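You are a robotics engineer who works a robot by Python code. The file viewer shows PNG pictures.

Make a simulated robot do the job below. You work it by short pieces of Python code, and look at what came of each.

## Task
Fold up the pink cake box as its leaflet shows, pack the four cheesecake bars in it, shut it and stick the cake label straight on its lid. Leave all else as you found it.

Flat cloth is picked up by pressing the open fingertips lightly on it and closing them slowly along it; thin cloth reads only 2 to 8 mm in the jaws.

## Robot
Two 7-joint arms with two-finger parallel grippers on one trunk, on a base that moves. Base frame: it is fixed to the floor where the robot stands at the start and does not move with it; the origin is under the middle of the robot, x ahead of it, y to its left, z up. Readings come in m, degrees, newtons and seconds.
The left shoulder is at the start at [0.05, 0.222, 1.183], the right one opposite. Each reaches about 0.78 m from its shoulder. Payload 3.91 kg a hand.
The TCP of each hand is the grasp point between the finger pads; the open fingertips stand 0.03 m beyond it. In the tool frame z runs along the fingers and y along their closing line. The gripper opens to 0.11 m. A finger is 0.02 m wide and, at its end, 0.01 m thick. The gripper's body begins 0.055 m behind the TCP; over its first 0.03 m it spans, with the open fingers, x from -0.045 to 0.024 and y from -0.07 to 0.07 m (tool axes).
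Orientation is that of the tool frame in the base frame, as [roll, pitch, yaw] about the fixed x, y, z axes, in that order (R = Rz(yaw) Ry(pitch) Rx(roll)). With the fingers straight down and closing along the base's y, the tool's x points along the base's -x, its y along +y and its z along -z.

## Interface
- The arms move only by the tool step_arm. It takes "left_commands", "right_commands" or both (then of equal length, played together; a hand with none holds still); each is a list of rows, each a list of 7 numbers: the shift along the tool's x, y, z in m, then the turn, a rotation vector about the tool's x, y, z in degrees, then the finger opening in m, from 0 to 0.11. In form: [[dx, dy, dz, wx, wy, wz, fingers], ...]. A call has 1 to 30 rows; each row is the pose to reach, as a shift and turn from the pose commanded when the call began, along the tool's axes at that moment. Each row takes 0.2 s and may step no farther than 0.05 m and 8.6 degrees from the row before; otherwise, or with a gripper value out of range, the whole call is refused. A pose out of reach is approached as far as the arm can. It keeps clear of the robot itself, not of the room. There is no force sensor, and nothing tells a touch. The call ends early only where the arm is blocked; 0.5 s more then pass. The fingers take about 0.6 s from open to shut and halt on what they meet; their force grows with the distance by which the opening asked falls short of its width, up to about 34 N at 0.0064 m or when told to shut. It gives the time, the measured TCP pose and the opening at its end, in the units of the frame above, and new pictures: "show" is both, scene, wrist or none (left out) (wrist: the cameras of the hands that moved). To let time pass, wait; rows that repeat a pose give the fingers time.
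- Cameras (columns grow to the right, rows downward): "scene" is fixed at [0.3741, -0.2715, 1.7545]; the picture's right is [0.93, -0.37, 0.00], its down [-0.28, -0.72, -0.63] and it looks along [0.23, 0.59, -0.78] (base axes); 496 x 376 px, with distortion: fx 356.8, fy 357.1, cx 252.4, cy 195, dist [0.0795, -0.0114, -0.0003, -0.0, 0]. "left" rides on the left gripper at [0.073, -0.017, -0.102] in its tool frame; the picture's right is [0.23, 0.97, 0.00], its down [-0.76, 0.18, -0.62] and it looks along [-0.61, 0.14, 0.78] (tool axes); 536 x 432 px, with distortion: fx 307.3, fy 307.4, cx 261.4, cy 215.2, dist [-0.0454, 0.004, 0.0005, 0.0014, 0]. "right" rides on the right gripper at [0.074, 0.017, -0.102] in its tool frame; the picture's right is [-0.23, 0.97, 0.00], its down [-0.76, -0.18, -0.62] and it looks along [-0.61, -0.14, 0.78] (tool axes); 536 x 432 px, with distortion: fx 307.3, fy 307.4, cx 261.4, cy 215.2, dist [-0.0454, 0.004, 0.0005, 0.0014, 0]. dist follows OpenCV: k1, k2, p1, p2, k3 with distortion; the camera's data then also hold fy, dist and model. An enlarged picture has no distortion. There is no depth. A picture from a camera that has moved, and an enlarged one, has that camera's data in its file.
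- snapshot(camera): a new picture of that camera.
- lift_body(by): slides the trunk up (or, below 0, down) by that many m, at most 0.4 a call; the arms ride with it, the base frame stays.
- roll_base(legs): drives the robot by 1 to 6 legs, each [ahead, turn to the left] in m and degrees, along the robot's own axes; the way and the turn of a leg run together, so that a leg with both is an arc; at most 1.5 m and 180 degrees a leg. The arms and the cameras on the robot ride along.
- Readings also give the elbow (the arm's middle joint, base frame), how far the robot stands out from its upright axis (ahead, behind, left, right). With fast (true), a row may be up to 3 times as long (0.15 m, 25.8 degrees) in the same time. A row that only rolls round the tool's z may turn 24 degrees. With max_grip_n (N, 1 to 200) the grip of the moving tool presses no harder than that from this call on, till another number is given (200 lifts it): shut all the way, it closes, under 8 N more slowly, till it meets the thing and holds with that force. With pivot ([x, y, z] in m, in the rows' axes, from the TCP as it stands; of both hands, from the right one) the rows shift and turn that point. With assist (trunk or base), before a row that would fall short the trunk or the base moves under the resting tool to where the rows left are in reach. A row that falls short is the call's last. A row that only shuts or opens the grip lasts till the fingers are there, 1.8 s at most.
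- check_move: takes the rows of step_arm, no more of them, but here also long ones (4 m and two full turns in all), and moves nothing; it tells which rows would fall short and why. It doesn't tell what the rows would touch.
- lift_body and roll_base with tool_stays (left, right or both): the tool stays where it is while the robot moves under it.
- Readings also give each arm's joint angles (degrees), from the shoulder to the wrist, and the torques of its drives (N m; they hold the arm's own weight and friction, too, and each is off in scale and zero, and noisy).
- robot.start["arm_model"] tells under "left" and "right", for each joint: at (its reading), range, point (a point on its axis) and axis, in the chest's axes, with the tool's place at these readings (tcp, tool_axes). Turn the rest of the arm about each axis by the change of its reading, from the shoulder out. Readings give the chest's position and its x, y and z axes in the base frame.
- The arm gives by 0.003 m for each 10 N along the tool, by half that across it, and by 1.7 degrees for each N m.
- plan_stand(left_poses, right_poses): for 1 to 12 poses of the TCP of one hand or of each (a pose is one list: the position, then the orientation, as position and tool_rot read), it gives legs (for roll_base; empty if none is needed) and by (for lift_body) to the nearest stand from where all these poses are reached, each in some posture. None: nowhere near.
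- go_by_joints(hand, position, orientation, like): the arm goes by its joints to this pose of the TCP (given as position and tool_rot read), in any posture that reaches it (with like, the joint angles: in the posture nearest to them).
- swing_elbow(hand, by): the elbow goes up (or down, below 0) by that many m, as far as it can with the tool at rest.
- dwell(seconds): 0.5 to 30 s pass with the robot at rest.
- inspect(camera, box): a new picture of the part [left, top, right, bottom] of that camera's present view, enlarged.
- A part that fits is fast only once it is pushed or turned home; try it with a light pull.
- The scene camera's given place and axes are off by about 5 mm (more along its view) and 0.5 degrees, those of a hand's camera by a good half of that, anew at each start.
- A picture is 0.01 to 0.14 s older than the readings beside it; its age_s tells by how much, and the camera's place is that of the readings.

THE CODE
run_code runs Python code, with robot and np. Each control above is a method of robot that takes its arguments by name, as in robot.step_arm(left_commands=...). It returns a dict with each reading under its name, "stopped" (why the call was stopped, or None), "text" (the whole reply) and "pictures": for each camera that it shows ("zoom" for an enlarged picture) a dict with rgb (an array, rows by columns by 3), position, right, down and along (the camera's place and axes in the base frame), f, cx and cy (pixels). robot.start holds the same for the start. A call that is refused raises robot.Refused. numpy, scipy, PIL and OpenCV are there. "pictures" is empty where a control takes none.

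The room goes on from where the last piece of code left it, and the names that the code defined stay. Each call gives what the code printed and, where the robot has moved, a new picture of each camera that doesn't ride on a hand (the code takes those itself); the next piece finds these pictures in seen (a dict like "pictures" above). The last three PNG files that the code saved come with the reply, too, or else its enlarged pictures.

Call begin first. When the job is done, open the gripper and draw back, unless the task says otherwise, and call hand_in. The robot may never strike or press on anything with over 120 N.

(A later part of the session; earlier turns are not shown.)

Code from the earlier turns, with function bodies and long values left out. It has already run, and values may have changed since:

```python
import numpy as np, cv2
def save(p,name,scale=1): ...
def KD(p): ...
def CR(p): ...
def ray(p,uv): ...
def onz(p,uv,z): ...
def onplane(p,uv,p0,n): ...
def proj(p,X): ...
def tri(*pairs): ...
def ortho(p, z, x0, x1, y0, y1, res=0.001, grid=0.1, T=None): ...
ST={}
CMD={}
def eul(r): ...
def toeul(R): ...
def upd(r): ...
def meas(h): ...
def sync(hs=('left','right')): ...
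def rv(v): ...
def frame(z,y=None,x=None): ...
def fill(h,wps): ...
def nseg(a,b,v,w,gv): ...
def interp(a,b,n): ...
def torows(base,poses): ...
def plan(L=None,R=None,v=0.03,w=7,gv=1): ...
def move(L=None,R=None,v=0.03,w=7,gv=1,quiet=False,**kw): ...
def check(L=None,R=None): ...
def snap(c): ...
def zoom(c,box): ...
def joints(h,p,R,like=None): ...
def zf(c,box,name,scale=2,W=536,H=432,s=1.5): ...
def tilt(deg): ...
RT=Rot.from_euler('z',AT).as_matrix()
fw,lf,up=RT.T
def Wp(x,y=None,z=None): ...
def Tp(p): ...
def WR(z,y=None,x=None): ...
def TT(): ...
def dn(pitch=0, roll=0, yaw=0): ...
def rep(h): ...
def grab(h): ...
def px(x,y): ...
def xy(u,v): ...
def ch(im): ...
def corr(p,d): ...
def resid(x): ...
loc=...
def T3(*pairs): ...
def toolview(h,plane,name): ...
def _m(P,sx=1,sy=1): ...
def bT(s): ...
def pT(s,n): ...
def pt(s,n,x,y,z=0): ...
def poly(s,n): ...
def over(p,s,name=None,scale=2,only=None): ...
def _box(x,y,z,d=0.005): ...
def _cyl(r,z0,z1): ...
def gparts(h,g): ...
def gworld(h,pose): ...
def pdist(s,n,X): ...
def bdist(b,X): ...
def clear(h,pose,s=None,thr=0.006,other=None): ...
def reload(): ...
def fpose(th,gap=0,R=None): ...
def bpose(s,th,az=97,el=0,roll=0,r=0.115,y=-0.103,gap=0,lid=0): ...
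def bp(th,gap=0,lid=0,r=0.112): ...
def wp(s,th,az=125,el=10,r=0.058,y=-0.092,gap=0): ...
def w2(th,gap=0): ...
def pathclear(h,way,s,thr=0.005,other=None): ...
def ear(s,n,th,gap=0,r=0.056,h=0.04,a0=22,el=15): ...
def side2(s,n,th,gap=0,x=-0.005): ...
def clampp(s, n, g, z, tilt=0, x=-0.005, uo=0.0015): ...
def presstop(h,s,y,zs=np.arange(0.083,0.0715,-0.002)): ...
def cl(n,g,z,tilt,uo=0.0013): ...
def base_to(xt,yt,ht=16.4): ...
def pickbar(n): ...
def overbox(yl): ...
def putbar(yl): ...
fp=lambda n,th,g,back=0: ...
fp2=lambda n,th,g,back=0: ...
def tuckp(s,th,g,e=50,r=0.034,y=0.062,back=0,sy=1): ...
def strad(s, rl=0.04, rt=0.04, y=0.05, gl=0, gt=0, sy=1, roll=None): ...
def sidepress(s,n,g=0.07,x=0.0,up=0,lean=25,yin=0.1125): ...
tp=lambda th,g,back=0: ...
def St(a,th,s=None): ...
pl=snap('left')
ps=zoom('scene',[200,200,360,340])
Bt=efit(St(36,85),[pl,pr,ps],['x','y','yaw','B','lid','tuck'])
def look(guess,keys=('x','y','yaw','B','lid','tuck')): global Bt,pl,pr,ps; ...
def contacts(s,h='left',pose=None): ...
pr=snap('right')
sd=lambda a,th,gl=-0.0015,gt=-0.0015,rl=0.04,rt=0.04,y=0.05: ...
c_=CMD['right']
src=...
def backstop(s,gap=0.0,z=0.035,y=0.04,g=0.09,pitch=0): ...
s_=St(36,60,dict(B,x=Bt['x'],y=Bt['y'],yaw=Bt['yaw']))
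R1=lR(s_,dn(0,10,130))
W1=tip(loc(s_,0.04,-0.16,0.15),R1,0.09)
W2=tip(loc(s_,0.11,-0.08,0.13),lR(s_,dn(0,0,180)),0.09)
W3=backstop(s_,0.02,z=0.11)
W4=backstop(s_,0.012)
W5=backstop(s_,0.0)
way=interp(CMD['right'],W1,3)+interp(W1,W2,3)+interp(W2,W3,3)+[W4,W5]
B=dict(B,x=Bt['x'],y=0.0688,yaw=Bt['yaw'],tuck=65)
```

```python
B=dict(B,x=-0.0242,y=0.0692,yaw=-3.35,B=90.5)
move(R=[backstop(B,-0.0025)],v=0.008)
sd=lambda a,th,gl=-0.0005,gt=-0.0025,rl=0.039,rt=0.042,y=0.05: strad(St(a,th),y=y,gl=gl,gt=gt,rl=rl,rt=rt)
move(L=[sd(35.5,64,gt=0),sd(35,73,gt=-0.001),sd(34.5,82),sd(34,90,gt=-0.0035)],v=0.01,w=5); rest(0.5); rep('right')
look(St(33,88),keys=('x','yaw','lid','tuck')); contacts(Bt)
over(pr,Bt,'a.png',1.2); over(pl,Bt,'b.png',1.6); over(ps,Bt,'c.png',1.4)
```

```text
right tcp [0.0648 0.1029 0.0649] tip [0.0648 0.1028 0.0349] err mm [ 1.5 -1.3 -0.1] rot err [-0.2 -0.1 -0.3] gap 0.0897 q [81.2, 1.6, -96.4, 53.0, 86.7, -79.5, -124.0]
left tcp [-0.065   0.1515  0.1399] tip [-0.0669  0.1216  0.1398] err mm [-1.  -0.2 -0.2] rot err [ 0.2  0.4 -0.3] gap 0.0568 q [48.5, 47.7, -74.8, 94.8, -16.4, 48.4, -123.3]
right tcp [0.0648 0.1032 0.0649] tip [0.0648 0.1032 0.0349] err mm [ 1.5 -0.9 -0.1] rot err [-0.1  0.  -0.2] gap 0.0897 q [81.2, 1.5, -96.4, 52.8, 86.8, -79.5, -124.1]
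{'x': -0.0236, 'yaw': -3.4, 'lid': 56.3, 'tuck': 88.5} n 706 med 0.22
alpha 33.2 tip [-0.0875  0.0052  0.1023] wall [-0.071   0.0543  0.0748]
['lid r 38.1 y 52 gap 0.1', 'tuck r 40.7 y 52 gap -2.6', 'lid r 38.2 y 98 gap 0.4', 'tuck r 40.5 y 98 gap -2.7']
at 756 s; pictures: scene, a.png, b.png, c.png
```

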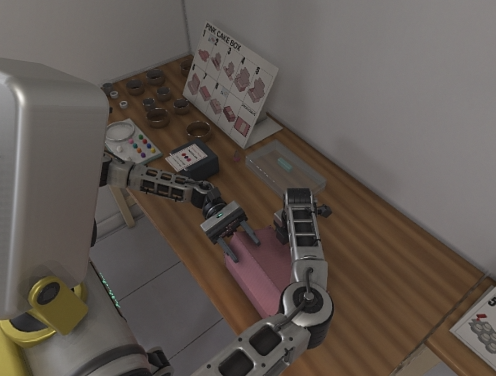

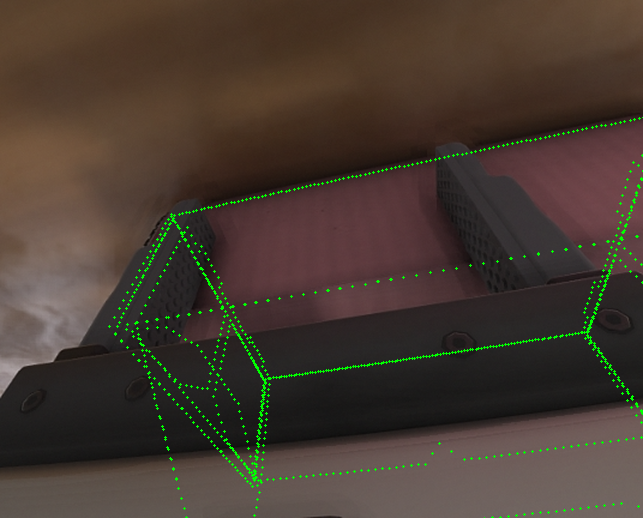

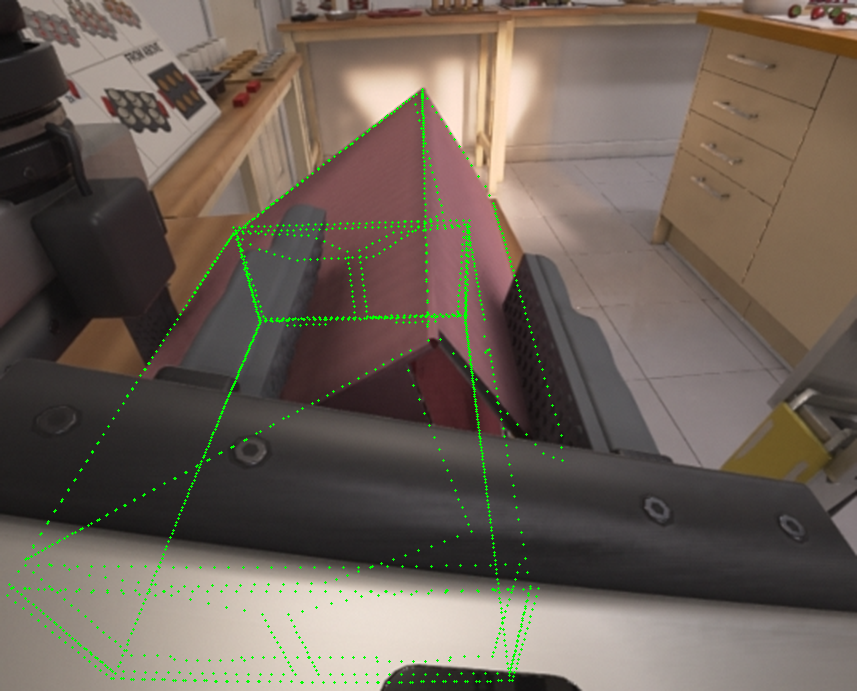

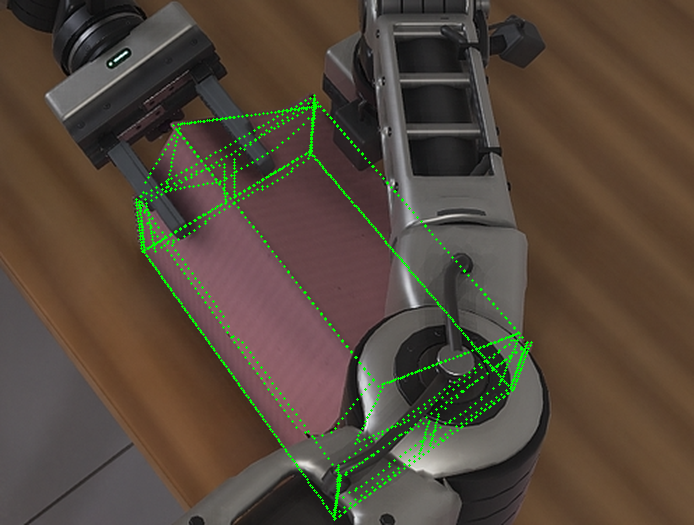

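```python
def look(guess,keys=('x','yaw','lid','tuck')):
    global pl,pr,ps,Bt
    pl=snap('left'); pr=snap('right'); ps=zoom('scene',[200,200,360,340])
    Bt=efit(guess,[pl,pr,ps],list(keys)); s0=dict(Bt,x=0,y=0,yaw=0)
    print('alpha %.1f'%(180-Bt['B']-Bt['lid']),'tip',pt(s0,'tuck',0.365,0,-0.00125),'wall',pt(s0,'F',-0.149,0,0.00125))
for th in (100,102,104,106):
    print(th,[ (a,np.round(pt(dict(St(a,th),x=0,y=0,yaw=0),'tuck',0.365,0,-0.00125)[[0,2]],4)) for a in (30,28,26,24)])
B=dict(B,x=-0.0238)
move(L=[sd(32,98,gt=-0.004),sd(30,105,gt=-0.004)],v=0.01,w=5); rest(0.5); rep('right')
look(St(30,103)); contacts(Bt)
zl=zoom('left',[240,70,400,230])
over(zl,Bt,'a.png',1.4); over(pl,Bt,'b.png',1.6); over(ps,Bt,'c.png',1.4)
```

```text
100 [(30, array([-0.0769,  0.0873])), (28, array([-0.0772,  0.0819])), (26, array([-0.0773,  0.0766])), (24, array([-0.0773,  0.0713]))]
102 [(30, array([-0.0747,  0.0865])), (28, array([-0.075 ,  0.0812])), (26, array([-0.0751,  0.076 ])), (24, array([-0.075 ,  0.0707]))]
104 [(30, array([-0.0725,  0.0857])), (28, array([-0.0727,  0.0806])), (26, array([-0.0728,  0.0754])), (24, array([-0.0727,  0.0702]))]
106 [(30, array([-0.0702,  0.0851])), (28, array([-0.0705,  0.08  ])), (26, array([-0.0705,  0.0749])), (24, array([-0.0704,  0.0698]))]
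left tcp [-0.0636  0.1518  0.1298] tip [-0.0655  0.1219  0.1298] err mm [0.2 0.2 0.8] rot err [ 0.1  0.5 -0.3] gap 0.0477 q [45.1, 46.3, -71.4, 92.9, -19.6, 50.0, -134.9]
right tcp [0.0649 0.1032 0.065 ] tip [0.0649 0.1031 0.035 ] err mm [ 1.6 -1.  -0. ] rot err [-0.1  0.  -0.2] gap 0.0897 q [81.2, 1.5, -96.4, 52.7, 86.8, -79.5, -124.1]
{'x': -0.0231, 'yaw': -3.1, 'lid': 59.9, 'tuck': 106.0} n 825 med 0.47
alpha 29.6 tip [-0.0703  0.      0.0841] wall [-0.0741  0.      0.0748]
['lid r 38.3 y 52 gap 0.4', 'tuck r 40.3 y 52 gap -2.5', 'lid r 38.6 y 98 gap 0.7', 'tuck r 40.1 y 98 gap -2.9']
at 758 s; pictures: scene, a.png, b.png, c.png
```

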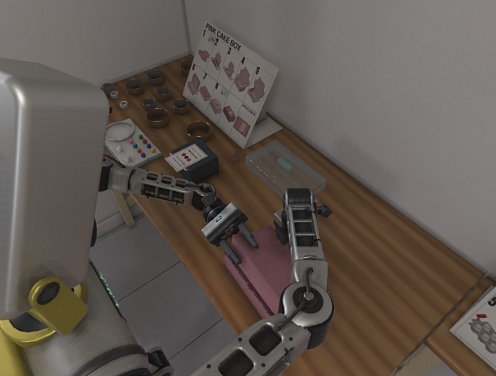

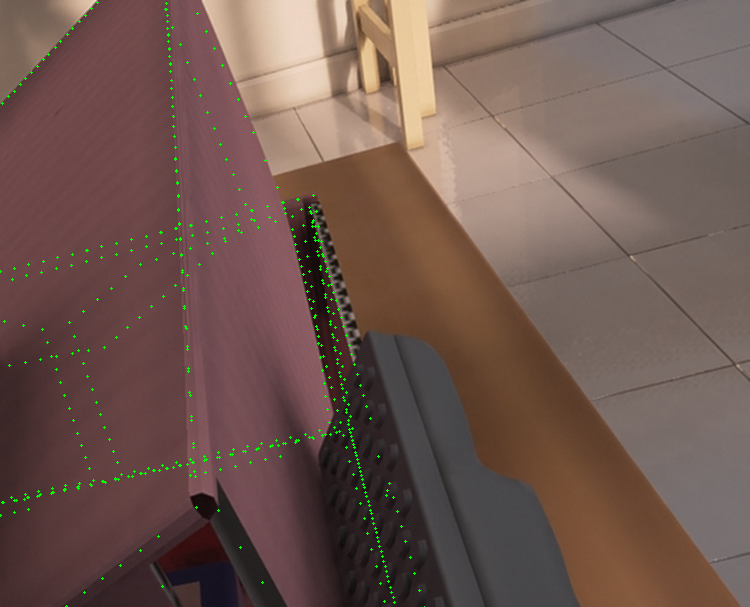

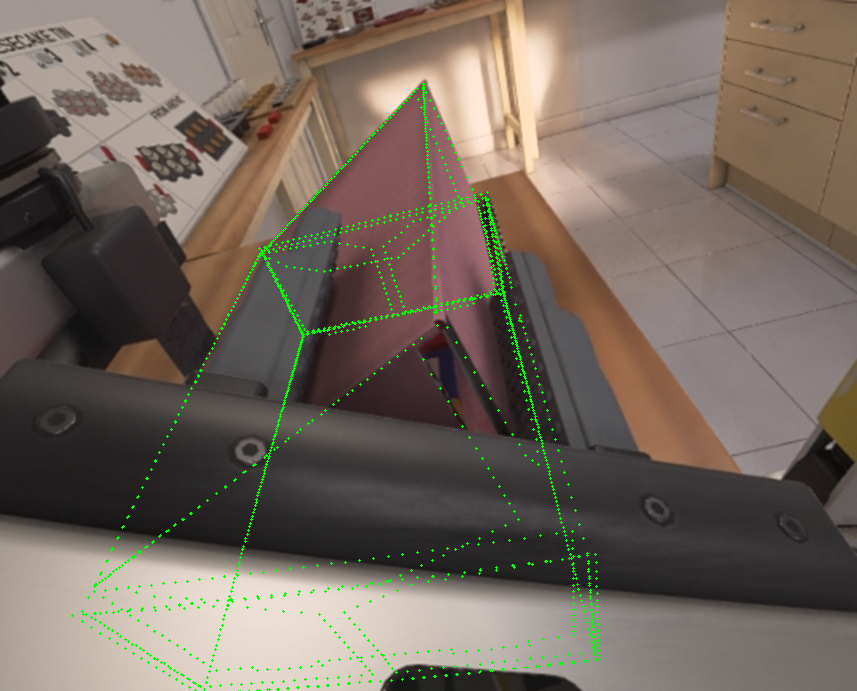

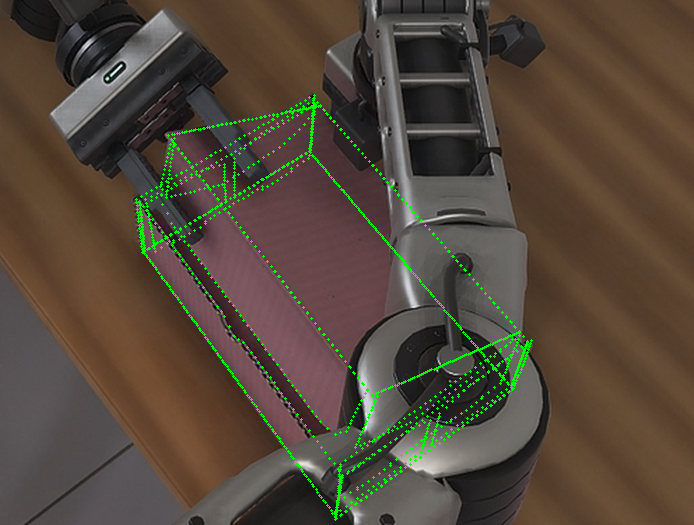

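```python
print(clear('left',sd(21.5,105,gt=-0.004),St(21.5,105),thr=0.006))
move(L=[sd(a,105,gt=-0.004) for a in (27,24,21.5)],v=0.008,w=5); rest(0.5); rep('right')
look(St(21.5,105)); contacts(Bt)
zl=zoom('left',[240,70,400,230])
save(zl,'a.png',1.4); over(pl,Bt,'b.png',1.6); save(ps,'c.png',1.6)
```

```text
['f+/F 3.6', 'f+/tuck -0.4', 'f+/eFL 4.7', 'f+/flL 5.4', 'f+/sL 1.3', 'f+/tL 2.8', 'f+/iL 3.0', 'f-/lid -0.3', 'f-/flL 0.4']
left tcp [-0.0709  0.1528  0.1113] tip [-0.0728  0.1229  0.1112] err mm [-0.6  0.8  0.6] rot err [ 0.1  0.1 -0.3] gap 0.0475 q [42.9, 46.1, -71.2, 92.4, -19.9, 50.3, -145.7]
right tcp [0.0649 0.1032 0.0648] tip [0.0649 0.1031 0.0348] err mm [ 1.6 -1.  -0.2] rot err [-0.1  0.  -0.2] gap 0.0897 q [82.6, 1.6, -98.5, 53.1, 89.2, -78.7, -124.0]
{'x': -0.0233, 'yaw': -3.3, 'lid': 68.5, 'tuck': 101.8} n 769 med 0.46
alpha 21.0 tip [-0.0748  0.      0.063 ] wall [-0.0741  0.      0.0748]
['lid r 37.8 y 53 gap 0.0', 'tuck r 40.4 y 53 gap -5.0', 'lid r 38.2 y 99 gap 0.2', 'tuck r 40.3 y 99 gap -5.4']
at 759 s; pictures: scene, a.png, b.png, c.png
```

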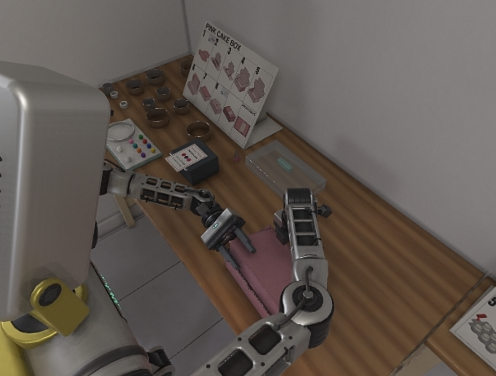

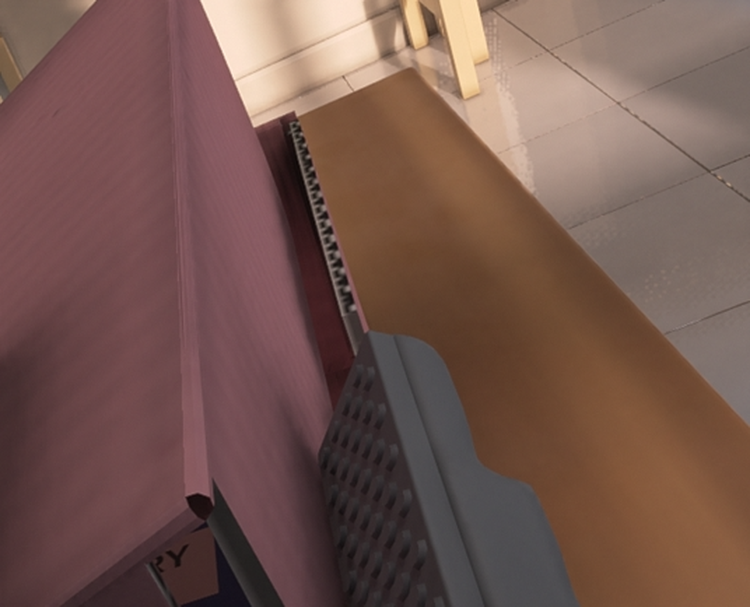

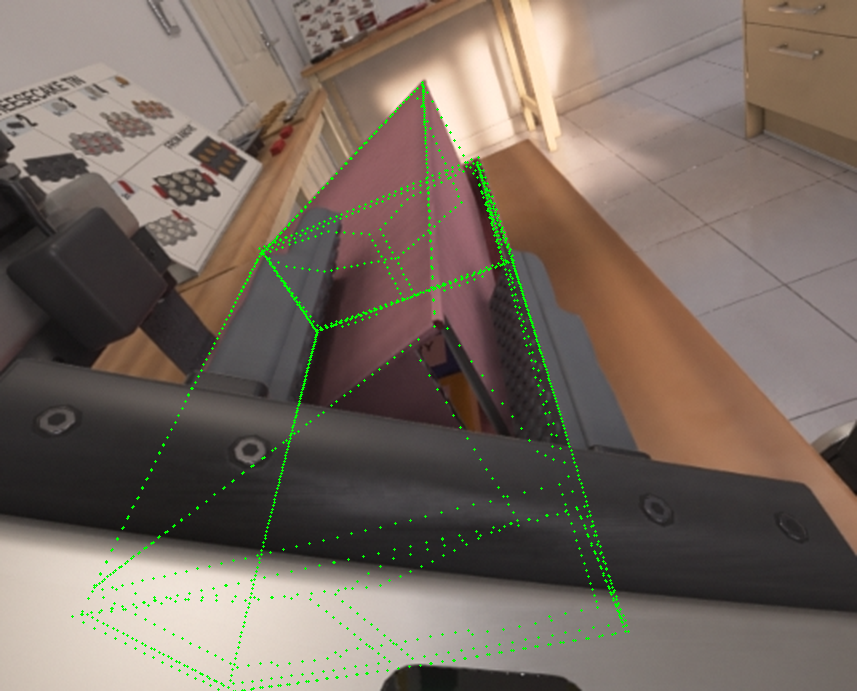

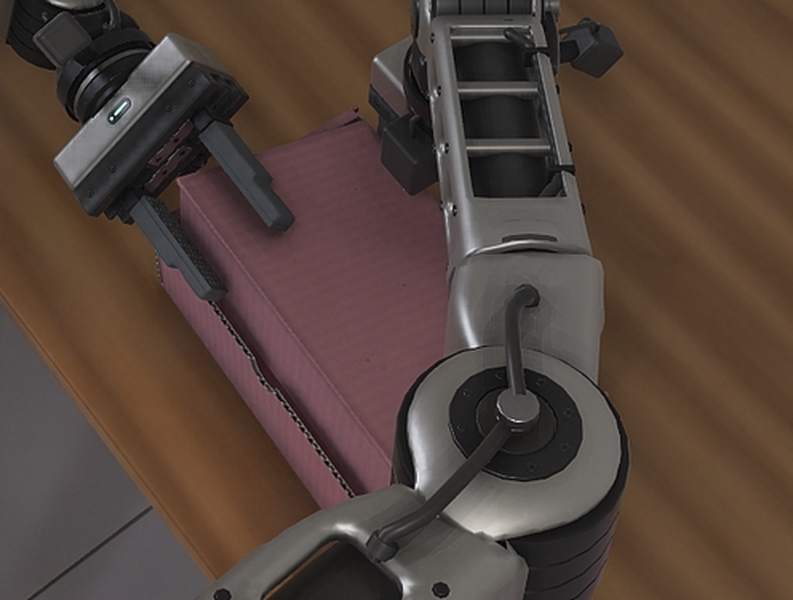

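```python
def lidp(a,el=15,g=0.075,u=0.108,gap=-0.001,y=0.05,roll=None):
    s2=St(a,90); R_=lR(s2,hz(-90,el)); 
    R_=R_@rv([0,0,roll if roll is not None else 0])
    return push(s2,'lid',(0.150+u,y),R_,g,side=-1,gap=gap,finger=-1)
s21=St(21,102)
O1=sd(21.3,105,gt=0.012,rt=0.034)
O2=lidp(21,el=6,g=0.068,u=0.104)
print(RT.T@CMD['left'][1]); print(RT.T@O2[1])
for w_ in interp(CMD['left'],O1,2)+interp(O1,O2,4): print(contacts(s21,pose=w_),clear('left',w_,s21,thr=0.004,other=CMD['right']))
for a in (16,10,5,0): print(a,clear('left',lidp(a),St(a,90+a*0.6),thr=0.006,other=CMD['right']))
check(L=[O1,O2,lidp(16),lidp(10),lidp(0)])
```

```text
[[-0.5924 -0.8035 -0.0584]
 [ 0.0347  0.047  -0.9983]
 [ 0.8049 -0.5934 -0.    ]]
[[-0.0061 -0.9983 -0.0581]
 [-0.1043  0.0584 -0.9928]
 [ 0.9945 -0.     -0.1045]]
['lid r 39.0 y 52 gap 0.6', 'tuck r 37.7 y 52 gap 2.0', 'lid r 39.0 y 98 gap 0.6', 'tuck r 37.7 y 98 gap 2.0']
None ['f+/tuck 2.3', 'f-/lid 0.9', 'f-/flL 1.2']
['lid r 39.0 y 52 gap 0.1', 'tuck r 33.8 y 52 gap 10.2', 'lid r 39.0 y 98 gap 0.1', 'tuck r 33.8 y 98 gap 10.2']
None ['f-/lid 0.3', 'f-/flL 0.7']
['lid r 40.2 y 52 gap 0.2', 'tuck r 30.7 y 52 gap 13.7', 'lid r 39.6 y 98 gap 1.3', 'tuck r 29.5 y 98 gap 14.1']
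None ['f-/lid 0.5', 'f-/flL 2.1']
['lid r 41.2 y 52 gap 0.1', 'tuck r 27.2 y 53 gap 17.2', 'lid r 40.2 y 98 gap 2.3', 'tuck r 24.9 y 99 gap 17.8']
None ['f-/lid 0.3', 'f-/flL 3.2']
['lid r 42.1 y 53 gap -0.2', 'tuck r 23.4 y 53 gap 20.6', 'lid r 40.7 y 99 gap 3.1', 'tuck r 19.8 y 99 gap 21.4']
None ['f-/lid -0.1']
['lid r 42.8 y 53 gap -0.9', 'tuck r 19.1 y 53 gap 24.0', 'lid r 41.0 y 99 gap 3.6', 'tuck r 14.4 y 99 gap 24.8']
None ['f-/lid -0.8']
16 ['f-/lid -0.8']
10 ['f-/lid -0.8']
5 ['f-/lid -0.8']
0 ['f-/lid -0.8']
every row is in reach
at 759 s; pictures: scene
```

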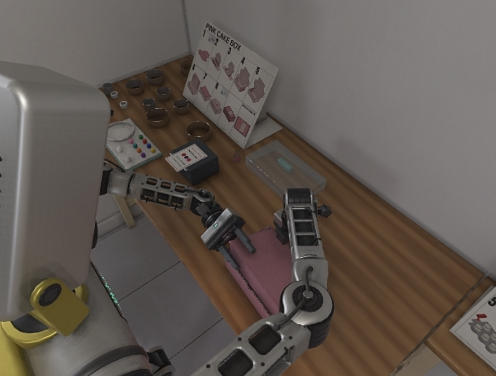

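```python
move(L=[O1,O2],v=0.008,w=5)
move(L=[lidp(17,el=10,g=0.072),lidp(12),lidp(8)],v=0.006,w=5); rest(0.5); rep('right')
look(St(8,96))
save(pl,'b.png',1.6); save(ps,'c.png',1.6)
```

```text
left tcp [-0.0741  0.1519  0.1275] tip [-0.0759  0.1221  0.1244] err mm [ 1.7 -0.3  0.3] rot err [-0.1 -0.  -0.1] gap 0.0681 q [55.1, 50.6, -83.7, 98.9, -16.1, 43.1, -108.3]
left tcp [-0.0923  0.1525  0.1095] tip [-0.094   0.1235  0.1018] err mm [-0.4  0.2  0. ] rot err [-0.1  0.1  0.1] gap 0.0756 q [60.3, 52.8, -90.4, 104.4, -24.8, 36.3, -100.6]
right tcp [0.0645 0.1034 0.0647] tip [0.0645 0.1033 0.0347] err mm [ 1.2 -0.8 -0.3] rot err [-0.1  0.  -0.1] gap 0.0897 q [82.5, 1.5, -98.5, 53.2, 89.1, -78.7, -124.0]
{'x': -0.0287, 'yaw': -2.5, 'lid': 80.9, 'tuck': 86.5} n 636 med 0.60
alpha 8.6 tip [-0.0863  0.      0.0326] wall [-0.0741  0.      0.0748]
at 764 s; pictures: scene, b.png, c.png
```

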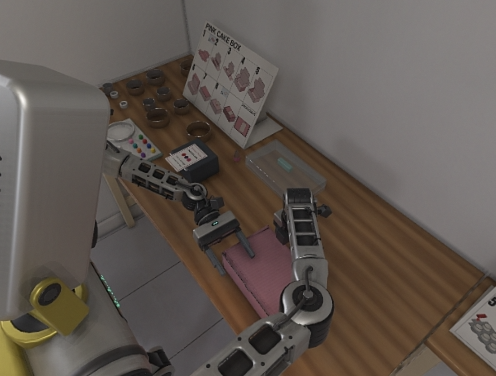

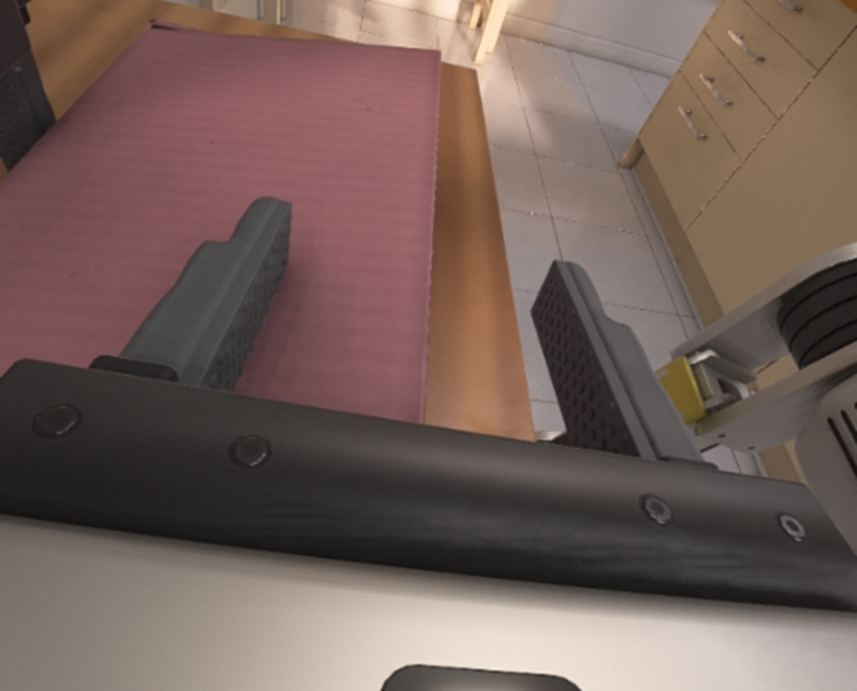

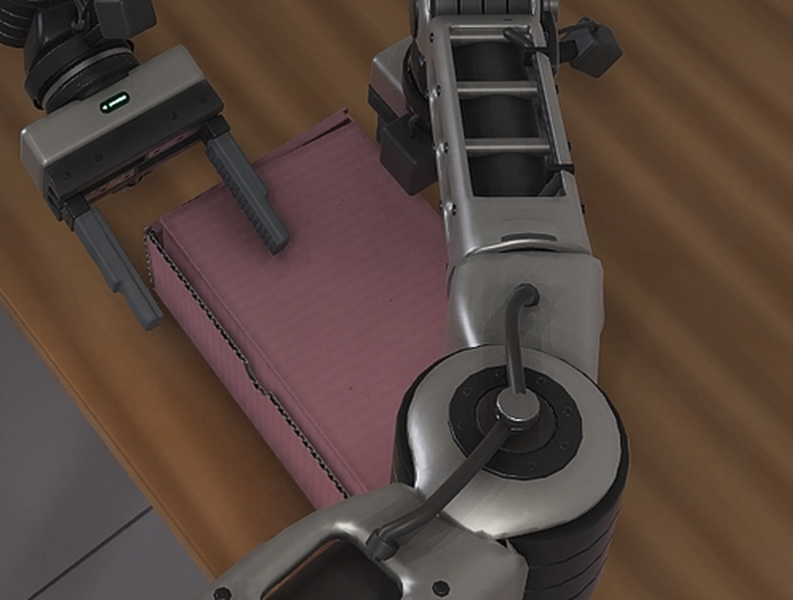

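```python
for a in (4,1,-0.7):
    move(L=[lidp(a)],v=0.006,w=5)
rest(0.5)
look(St(0,90),keys=('x','y','yaw','lid')); save(ps,'a.png',1.6)
c_=CMD['left']
move(L=[(c_[0]+0.008*up,None,None),(c_[0]+0.03*up,None,None)],v=0.006); rest(1.0)
look(dict(Bt),keys=('x','y','yaw','lid'))
over(pl,Bt,'b.png',1.6); save(ps,'c.png',1.6)
```

```text
left tcp [-0.0937  0.1518  0.1033] tip [-0.0954  0.1229  0.0955] err mm [-0.3 -0.5  1.5] rot err [0.  0.2 0.1] gap 0.0755 q [59.2, 52.5, -90.3, 103.9, -24.8, 36.4, -101.5]
left tcp [-0.0931  0.1531  0.0986] tip [-0.0947  0.1242  0.0908] err mm [1.2 0.7 2.7] rot err [0.  0.1 0.2] gap 0.0755 q [58.3, 52.3, -90.1, 103.4, -24.8, 36.4, -102.4]
left tcp [-0.0952  0.154   0.095 ] tip [-0.0969  0.1251  0.0872] err mm [-0.6  1.6  2.4] rot err [0.  0.1 0.1] gap 0.0755 q [57.7, 52.1, -89.9, 102.8, -24.8, 36.6, -103.0]
{'x': -0.0279, 'y': 0.0712, 'yaw': -2.4, 'lid': 89.6} n 840 med 0.53
alpha -0.1 tip [-0.0738  0.      0.0086] wall [-0.0741  0.      0.0748]
left tcp [-0.0947  0.153   0.1242] tip [-0.0963  0.124   0.1164] err mm [-0.1  0.5  1.6] rot err [0.1 0.2 0.1] gap 0.0755 q [61.7, 54.0, -90.1, 106.8, -25.9, 35.8, -97.8]
{'x': -0.0281, 'y': 0.0725, 'yaw': -2.5, 'lid': 89.0} n 900 med 0.53
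alpha 0.5 tip [-0.0744  0.      0.01  ] wall [-0.0741  0.      0.0748]
at 769 s; pictures: scene, a.png, b.png, c.png
```

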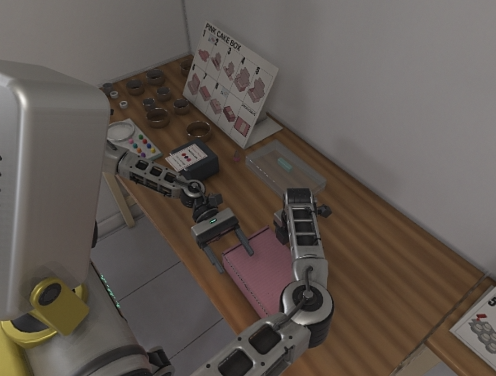

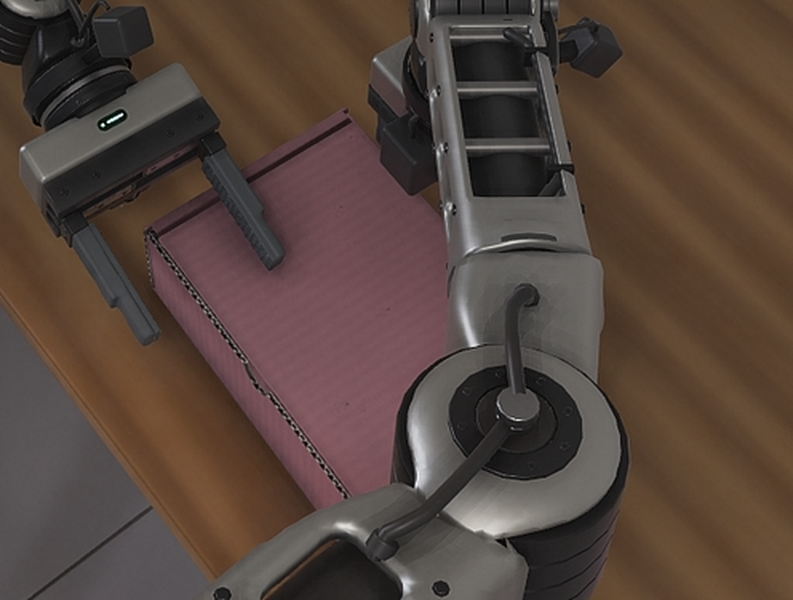

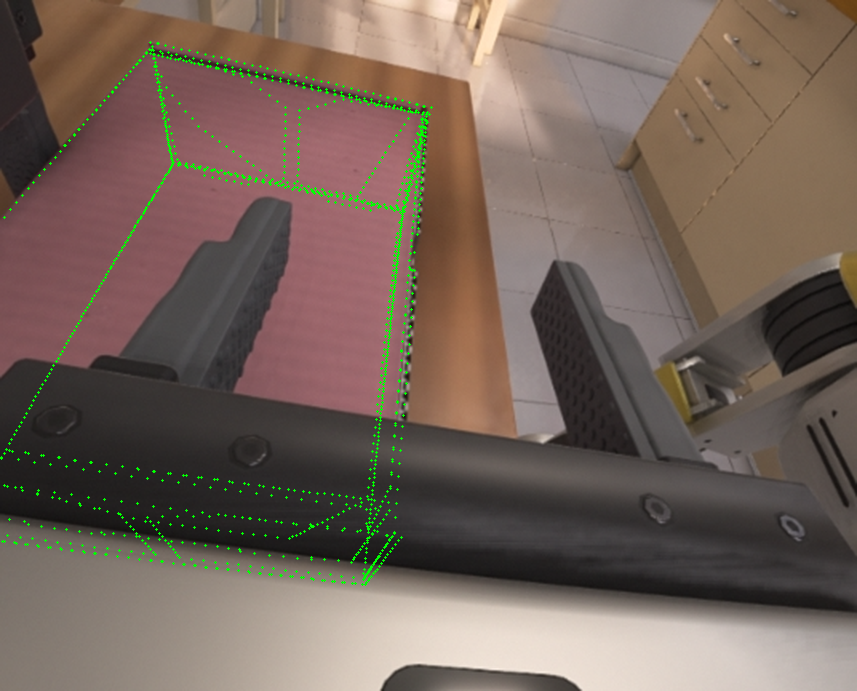

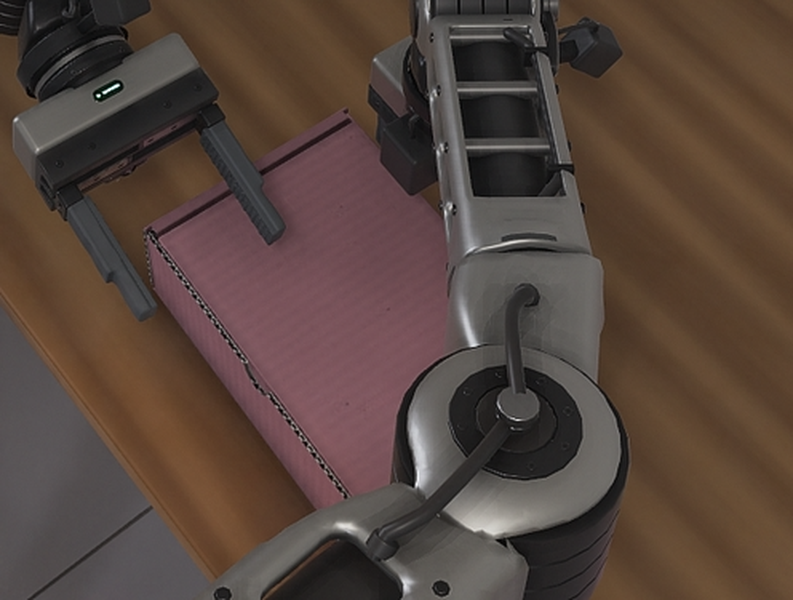

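```python
B=dict(Bt,y=0.0705,tuck=90)
move(R=[backstop(B,0.02),backstop(B,0.025,z=0.12)],v=0.02)
W1=tip(loc(B,0.04,-0.17,0.16),lR(B,dn(0,10,130)),0.06); W2=tip(loc(B,0.11,-0.08,0.14),lR(B,dn(0,0,180)),0.09)
W0=tip(loc(B,-0.02,-0.17,0.16),lR(B,dn(0,10,90)),0.06)
c_=CMD['left']
move(R=[W2,W1,W0],L=[(c_[0]+0.05*up+0.03*lf,None,None)],v=0.03); rest(2)
pl=snap('left'); pr=snap('right'); ps=zoom('scene',[200,210,360,345])
Bt=efit(B,[pl,pr,ps],['x','y','yaw','B','lid','F'])
save(pl,'a.png',1.6); save(pr,'b.png',1.6); save(ps,'c.png',1.8)
```

```text
right tcp [0.0888 0.1045 0.1509] tip [0.0888 0.1044 0.1209] err mm [ 2.5 -1.1  0.9] rot err [-0.1  0.  -0.2] gap 0.0897 q [89.5, -1.2, -92.6, 46.0, 91.3, -87.9, -129.8]
left tcp [-0.0944  0.1842  0.1739] tip [-0.0961  0.1552  0.1661] err mm [0.1 1.7 1.3] rot err [0.  0.2 0.1] gap 0.0755 q [69.4, 61.2, -90.5, 111.6, -23.8, 39.8, -92.9]
right tcp [-0.0549 -0.1039  0.1906] tip [-0.0544 -0.0988  0.161 ] err mm [ 0.7 -0.2  1.1] rot err [-0.2 -0.5 -0.3] gap 0.0596 q [96.6, 57.3, -93.1, 111.9, 99.2, -82.4, -32.7]
{'x': -0.0278, 'y': 0.0703, 'yaw': -2.4, 'B': 91.2, 'lid': 89.3, 'F': 89.2} n 1586 med 0.55
at 777 s; pictures: scene, a.png, b.png, c.png
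```

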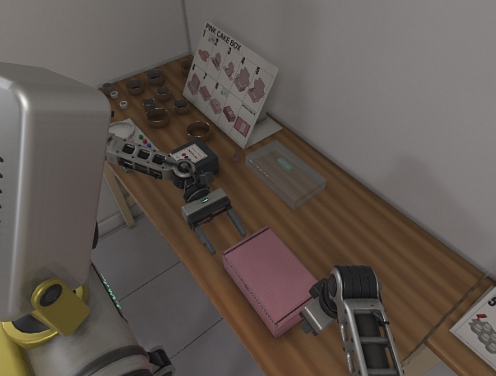

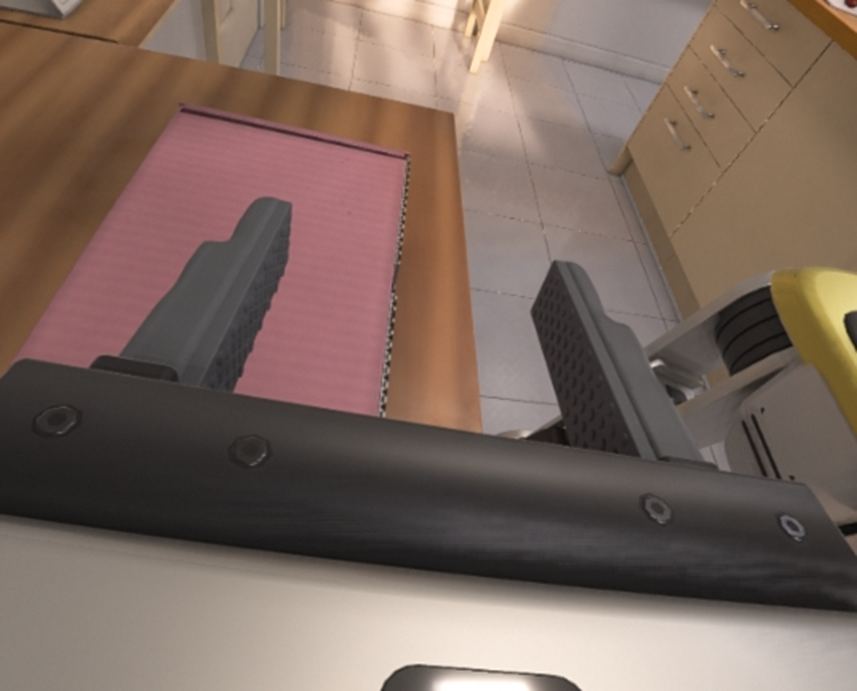

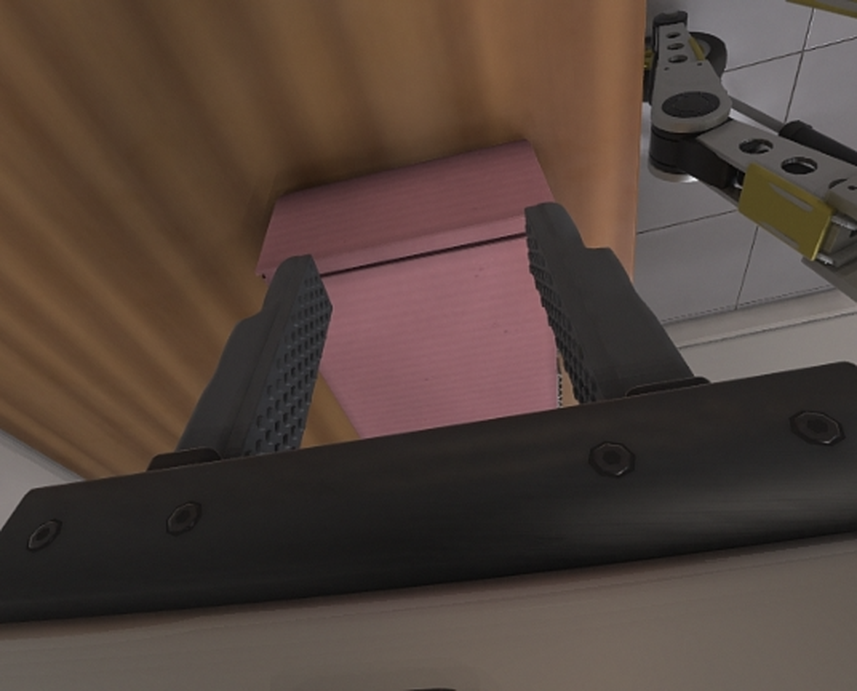

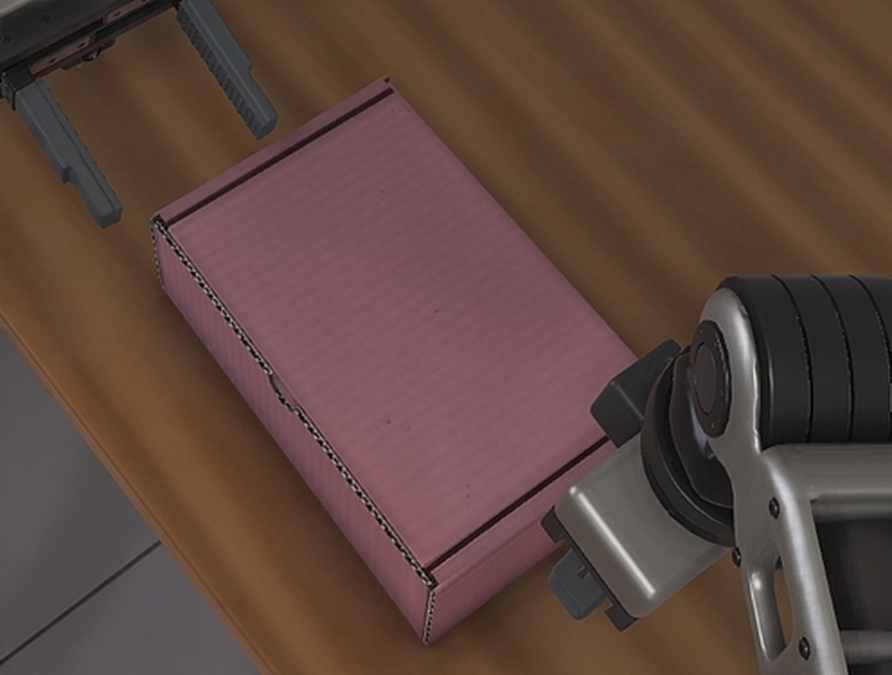

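```python
B=dict(Bt,lid=88.8)
rep('left')
ps=zoom('scene',[150,120,240,195]); save(ps,'a.png',1.8)
V1=tip([-0.10,0.50,0.17],hz(0,45),0.08)
V0=tip([-0.10,0.32,0.19],hz(-45,35),0.08)
way=interp(CMD['left'],V0,3)+interp(V0,V1,3)
for w_,(q,e) in zip(way,simq('left',way)): print(q,e,clear('left',w_,B,thr=0.02),armclear('left',q,B))
iks('left',V1[0],V1[1])
print(Tp(ST['chest position']))
```

```text
left tcp [-0.0945  0.184   0.1739] tip [-0.0962  0.155   0.1661] err mm [0.1 1.5 1.3] rot err [ 0.   0.2 -0. ] gap 0.0755 q [69.4, 61.2, -90.5, 111.7, -23.8, 39.8, -92.9]
[ 70.  76. -89. 124. -37.  28. -74.] 0.0 [] (array([-0.335,  0.609,  0.322]), [])
[ 71.  89. -87. 134. -62.  23. -43.] 0.0 [] (array([-0.397,  0.622,  0.346]), [])
[ 68. 100. -80. 140. -86.  25. -12.] 0.0053 [] (array([-0.45 ,  0.621,  0.369]), [])
[ 65. 107. -78. 140. -97.  25.   5.] 0.0088 [] (array([-0.481,  0.614,  0.386]), [])
[  66.  112.  -79.  140. -112.   30.   26.] 0.006 [] (array([-0.505,  0.607,  0.395]), [])
[  68.  114.  -81.  139. -122.   38.   43.] 0.0 [] (array([-0.515,  0.604,  0.395]), [])
   [  4. 136. -43. 139. -14. -16. -45.] margin 5 elbow [-0.42  0.54  0.56]
   [  22.  125.  -50.  139.   33.  -19. -100.] margin 5 elbow [-0.47  0.58  0.5 ]
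   [  1. 139. -43. 139. 155.  18. 148.] margin 5 elbow [-0.41  0.53  0.57]
   [ -29.   48.   45.  139. -122.   77.   15.] margin 5 elbow [-0.5   0.56  0.18]
   [ 120.  -11.  119.  139.  123.   82. -134.] margin 5 elbow [-0.16  0.29  0.49]
   [132.  -4. 126. 139. -59. -70.  38.] margin 5 elbow [-0.19  0.32  0.54]
[-0.4691  0.1019  0.3533]
at 777 s; pictures: a.png
```

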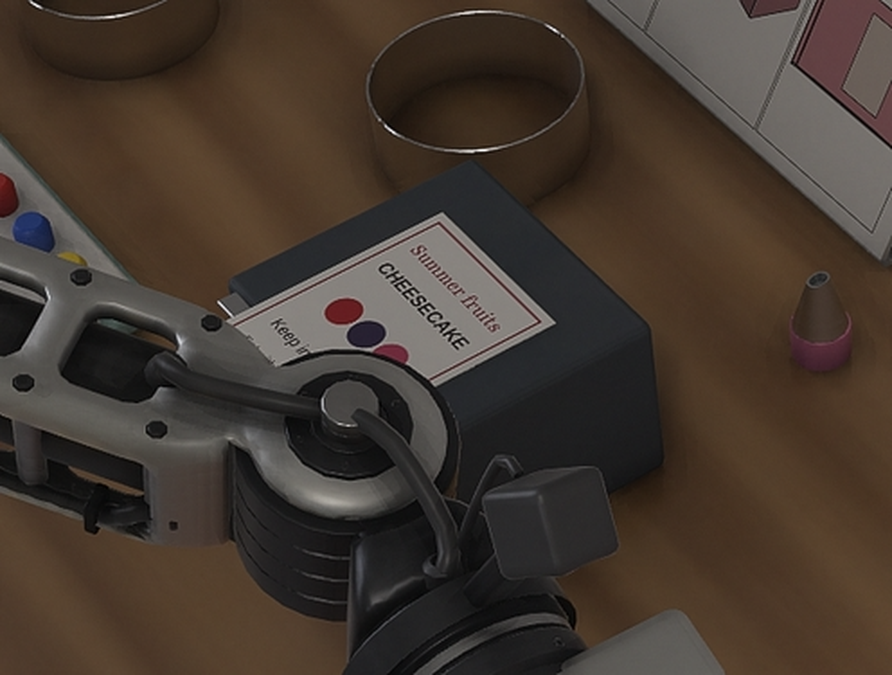

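```python
import inspect as _i
t=open('/workdir/b.py').read()+open('/workdir/m.py').read()
i=t.find('def base_to'); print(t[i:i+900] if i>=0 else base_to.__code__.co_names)
c,C=chest()
for back in (0.10,0.15,0.2):
    ch=(c-back*fw,C); print('back',back)
    for nm,P in (('pinch',tip([-0.03,0.565,0.07],hz(0,10,roll=90))),('pinch-',tip([-0.03,0.565,0.07],hz(0,10,roll=-90))),('place',tip([-0.07,0.05,0.09],hz(0,10,roll=90))),('place-',tip([-0.07,0.05,0.09],hz(0,10,roll=-90)))):
        o=iks('left',P[0],P[1],ch=ch,n=12,show=False); print(' ',nm,[(np.round(a[0]).tolist(),round(a[1])) for a in o[:2]])
```

```text
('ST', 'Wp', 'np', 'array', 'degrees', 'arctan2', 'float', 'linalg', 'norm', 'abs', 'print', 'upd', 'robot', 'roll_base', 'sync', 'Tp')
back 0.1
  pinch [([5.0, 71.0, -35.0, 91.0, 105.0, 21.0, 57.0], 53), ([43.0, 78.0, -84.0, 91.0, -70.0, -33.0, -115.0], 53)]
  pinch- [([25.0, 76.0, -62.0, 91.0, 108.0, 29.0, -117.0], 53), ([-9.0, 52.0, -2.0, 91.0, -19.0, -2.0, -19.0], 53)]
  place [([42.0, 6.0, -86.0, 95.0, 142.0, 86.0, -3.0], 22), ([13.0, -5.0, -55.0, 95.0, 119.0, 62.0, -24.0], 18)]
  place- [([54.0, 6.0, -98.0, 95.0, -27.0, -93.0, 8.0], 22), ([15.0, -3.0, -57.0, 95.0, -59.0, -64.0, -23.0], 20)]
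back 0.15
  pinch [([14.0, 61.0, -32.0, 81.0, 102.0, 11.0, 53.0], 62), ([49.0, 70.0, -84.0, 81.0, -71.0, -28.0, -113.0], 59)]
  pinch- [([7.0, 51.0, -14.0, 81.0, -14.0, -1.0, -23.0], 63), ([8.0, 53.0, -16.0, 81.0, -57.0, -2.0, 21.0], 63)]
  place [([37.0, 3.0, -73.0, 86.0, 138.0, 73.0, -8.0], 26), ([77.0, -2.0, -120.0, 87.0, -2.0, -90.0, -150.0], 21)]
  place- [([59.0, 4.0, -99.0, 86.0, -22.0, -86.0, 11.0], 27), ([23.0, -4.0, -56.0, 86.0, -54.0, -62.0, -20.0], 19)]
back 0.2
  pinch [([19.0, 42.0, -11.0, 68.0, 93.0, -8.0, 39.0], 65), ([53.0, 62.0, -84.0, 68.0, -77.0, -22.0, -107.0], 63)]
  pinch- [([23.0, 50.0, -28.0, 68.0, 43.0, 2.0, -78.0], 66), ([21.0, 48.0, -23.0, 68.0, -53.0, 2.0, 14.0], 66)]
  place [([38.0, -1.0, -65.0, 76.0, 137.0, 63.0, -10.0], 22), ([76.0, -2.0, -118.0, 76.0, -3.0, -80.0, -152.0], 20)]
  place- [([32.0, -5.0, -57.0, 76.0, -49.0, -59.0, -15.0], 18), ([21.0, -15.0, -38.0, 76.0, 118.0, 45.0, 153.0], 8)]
at 777 s; pictures: none, as the robot has not moved
```

```python
r=upd(robot.roll_base(legs=[[-0.15,0]])); print(r['stopped']); sync(); print(Tp(ST['chest position'])); rep('left'); rep('right')
V1=tip([-0.06,0.56,0.15],hz(0,40),0.10)
V0=tip([-0.15,0.36,0.18],hz(-45,30),0.10)
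way=interp(CMD['left'],V0,3)+interp(V0,V1,3)
for w_,(q,e) in zip(way,simq('left',way)): print(q,e,clear('left',w_,B,thr=0.02),armclear('left',q,B))
check(L=[V0,V1])
```

```text
None
[-0.6176  0.0994  0.3518]
left tcp [-0.2438  0.1839  0.1739] tip [-0.2454  0.155   0.1661] err mm [0. 0. 0.] rot err [0. 0. 0.] gap 0.0755 q [69.4, 61.2, -90.5, 111.7, -23.8, 39.8, -92.9]
right tcp [-0.2039 -0.1039  0.1901] tip [-0.2036 -0.0989  0.1605] err mm [0. 0. 0.] rot err [0. 0. 0.] gap 0.0596 q [96.5, 57.2, -93.1, 111.8, 99.3, -82.5, -33.0]
[ 67.  73. -86. 116. -31.  34. -81.] 0.0 [] (array([-0.471,  0.601,  0.312]), [])
[ 68.  82. -83. 118. -42.  28. -65.] 0.0 [] (array([-0.512,  0.614,  0.331]), [])
[ 68.  88. -80. 118. -63.  24. -39.] 0.0 [] (array([-0.54 ,  0.619,  0.344]), [])
[ 66.  88. -77. 113. -82.  24. -14.] 0.0 [] (array([-0.54 ,  0.619,  0.344]), [])
[  64.   86.  -74.  106. -102.   28.   10.] 0.0 [] (array([-0.531,  0.618,  0.339]), [])
[  63.   81.  -71.   97. -114.   35.   26.] 0.0 [] (array([-0.508,  0.613,  0.328]), [])
every row is in reach
at 779 s; pictures: scene
```

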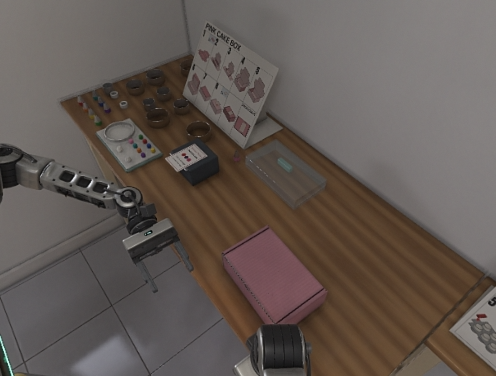

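```python
psd=zoom('scene',[155,125,235,190]); save(psd,'a.png',1.8)
psb=zoom('scene',[205,210,345,335])
move(L=[V0,V1],v=0.03)
p1=snap('left'); save(p1,'b.png',1.6)
z1=zat('left',[0.02,0.565,0.06],260); save(z1,'c.png',1.6)
```

```text
left tcp [-0.0849  0.5577  0.1685] tip [-0.062   0.5576  0.1492] err mm [-1.9 -2.3 -0.8] rot err [ 0.1  0.1 -0.1] gap 0.1005 q [81.8, 81.4, -92.9, 96.8, -115.0, 32.3, 29.2]
at 782 s; pictures: scene, a.png, b.png, c.png
```

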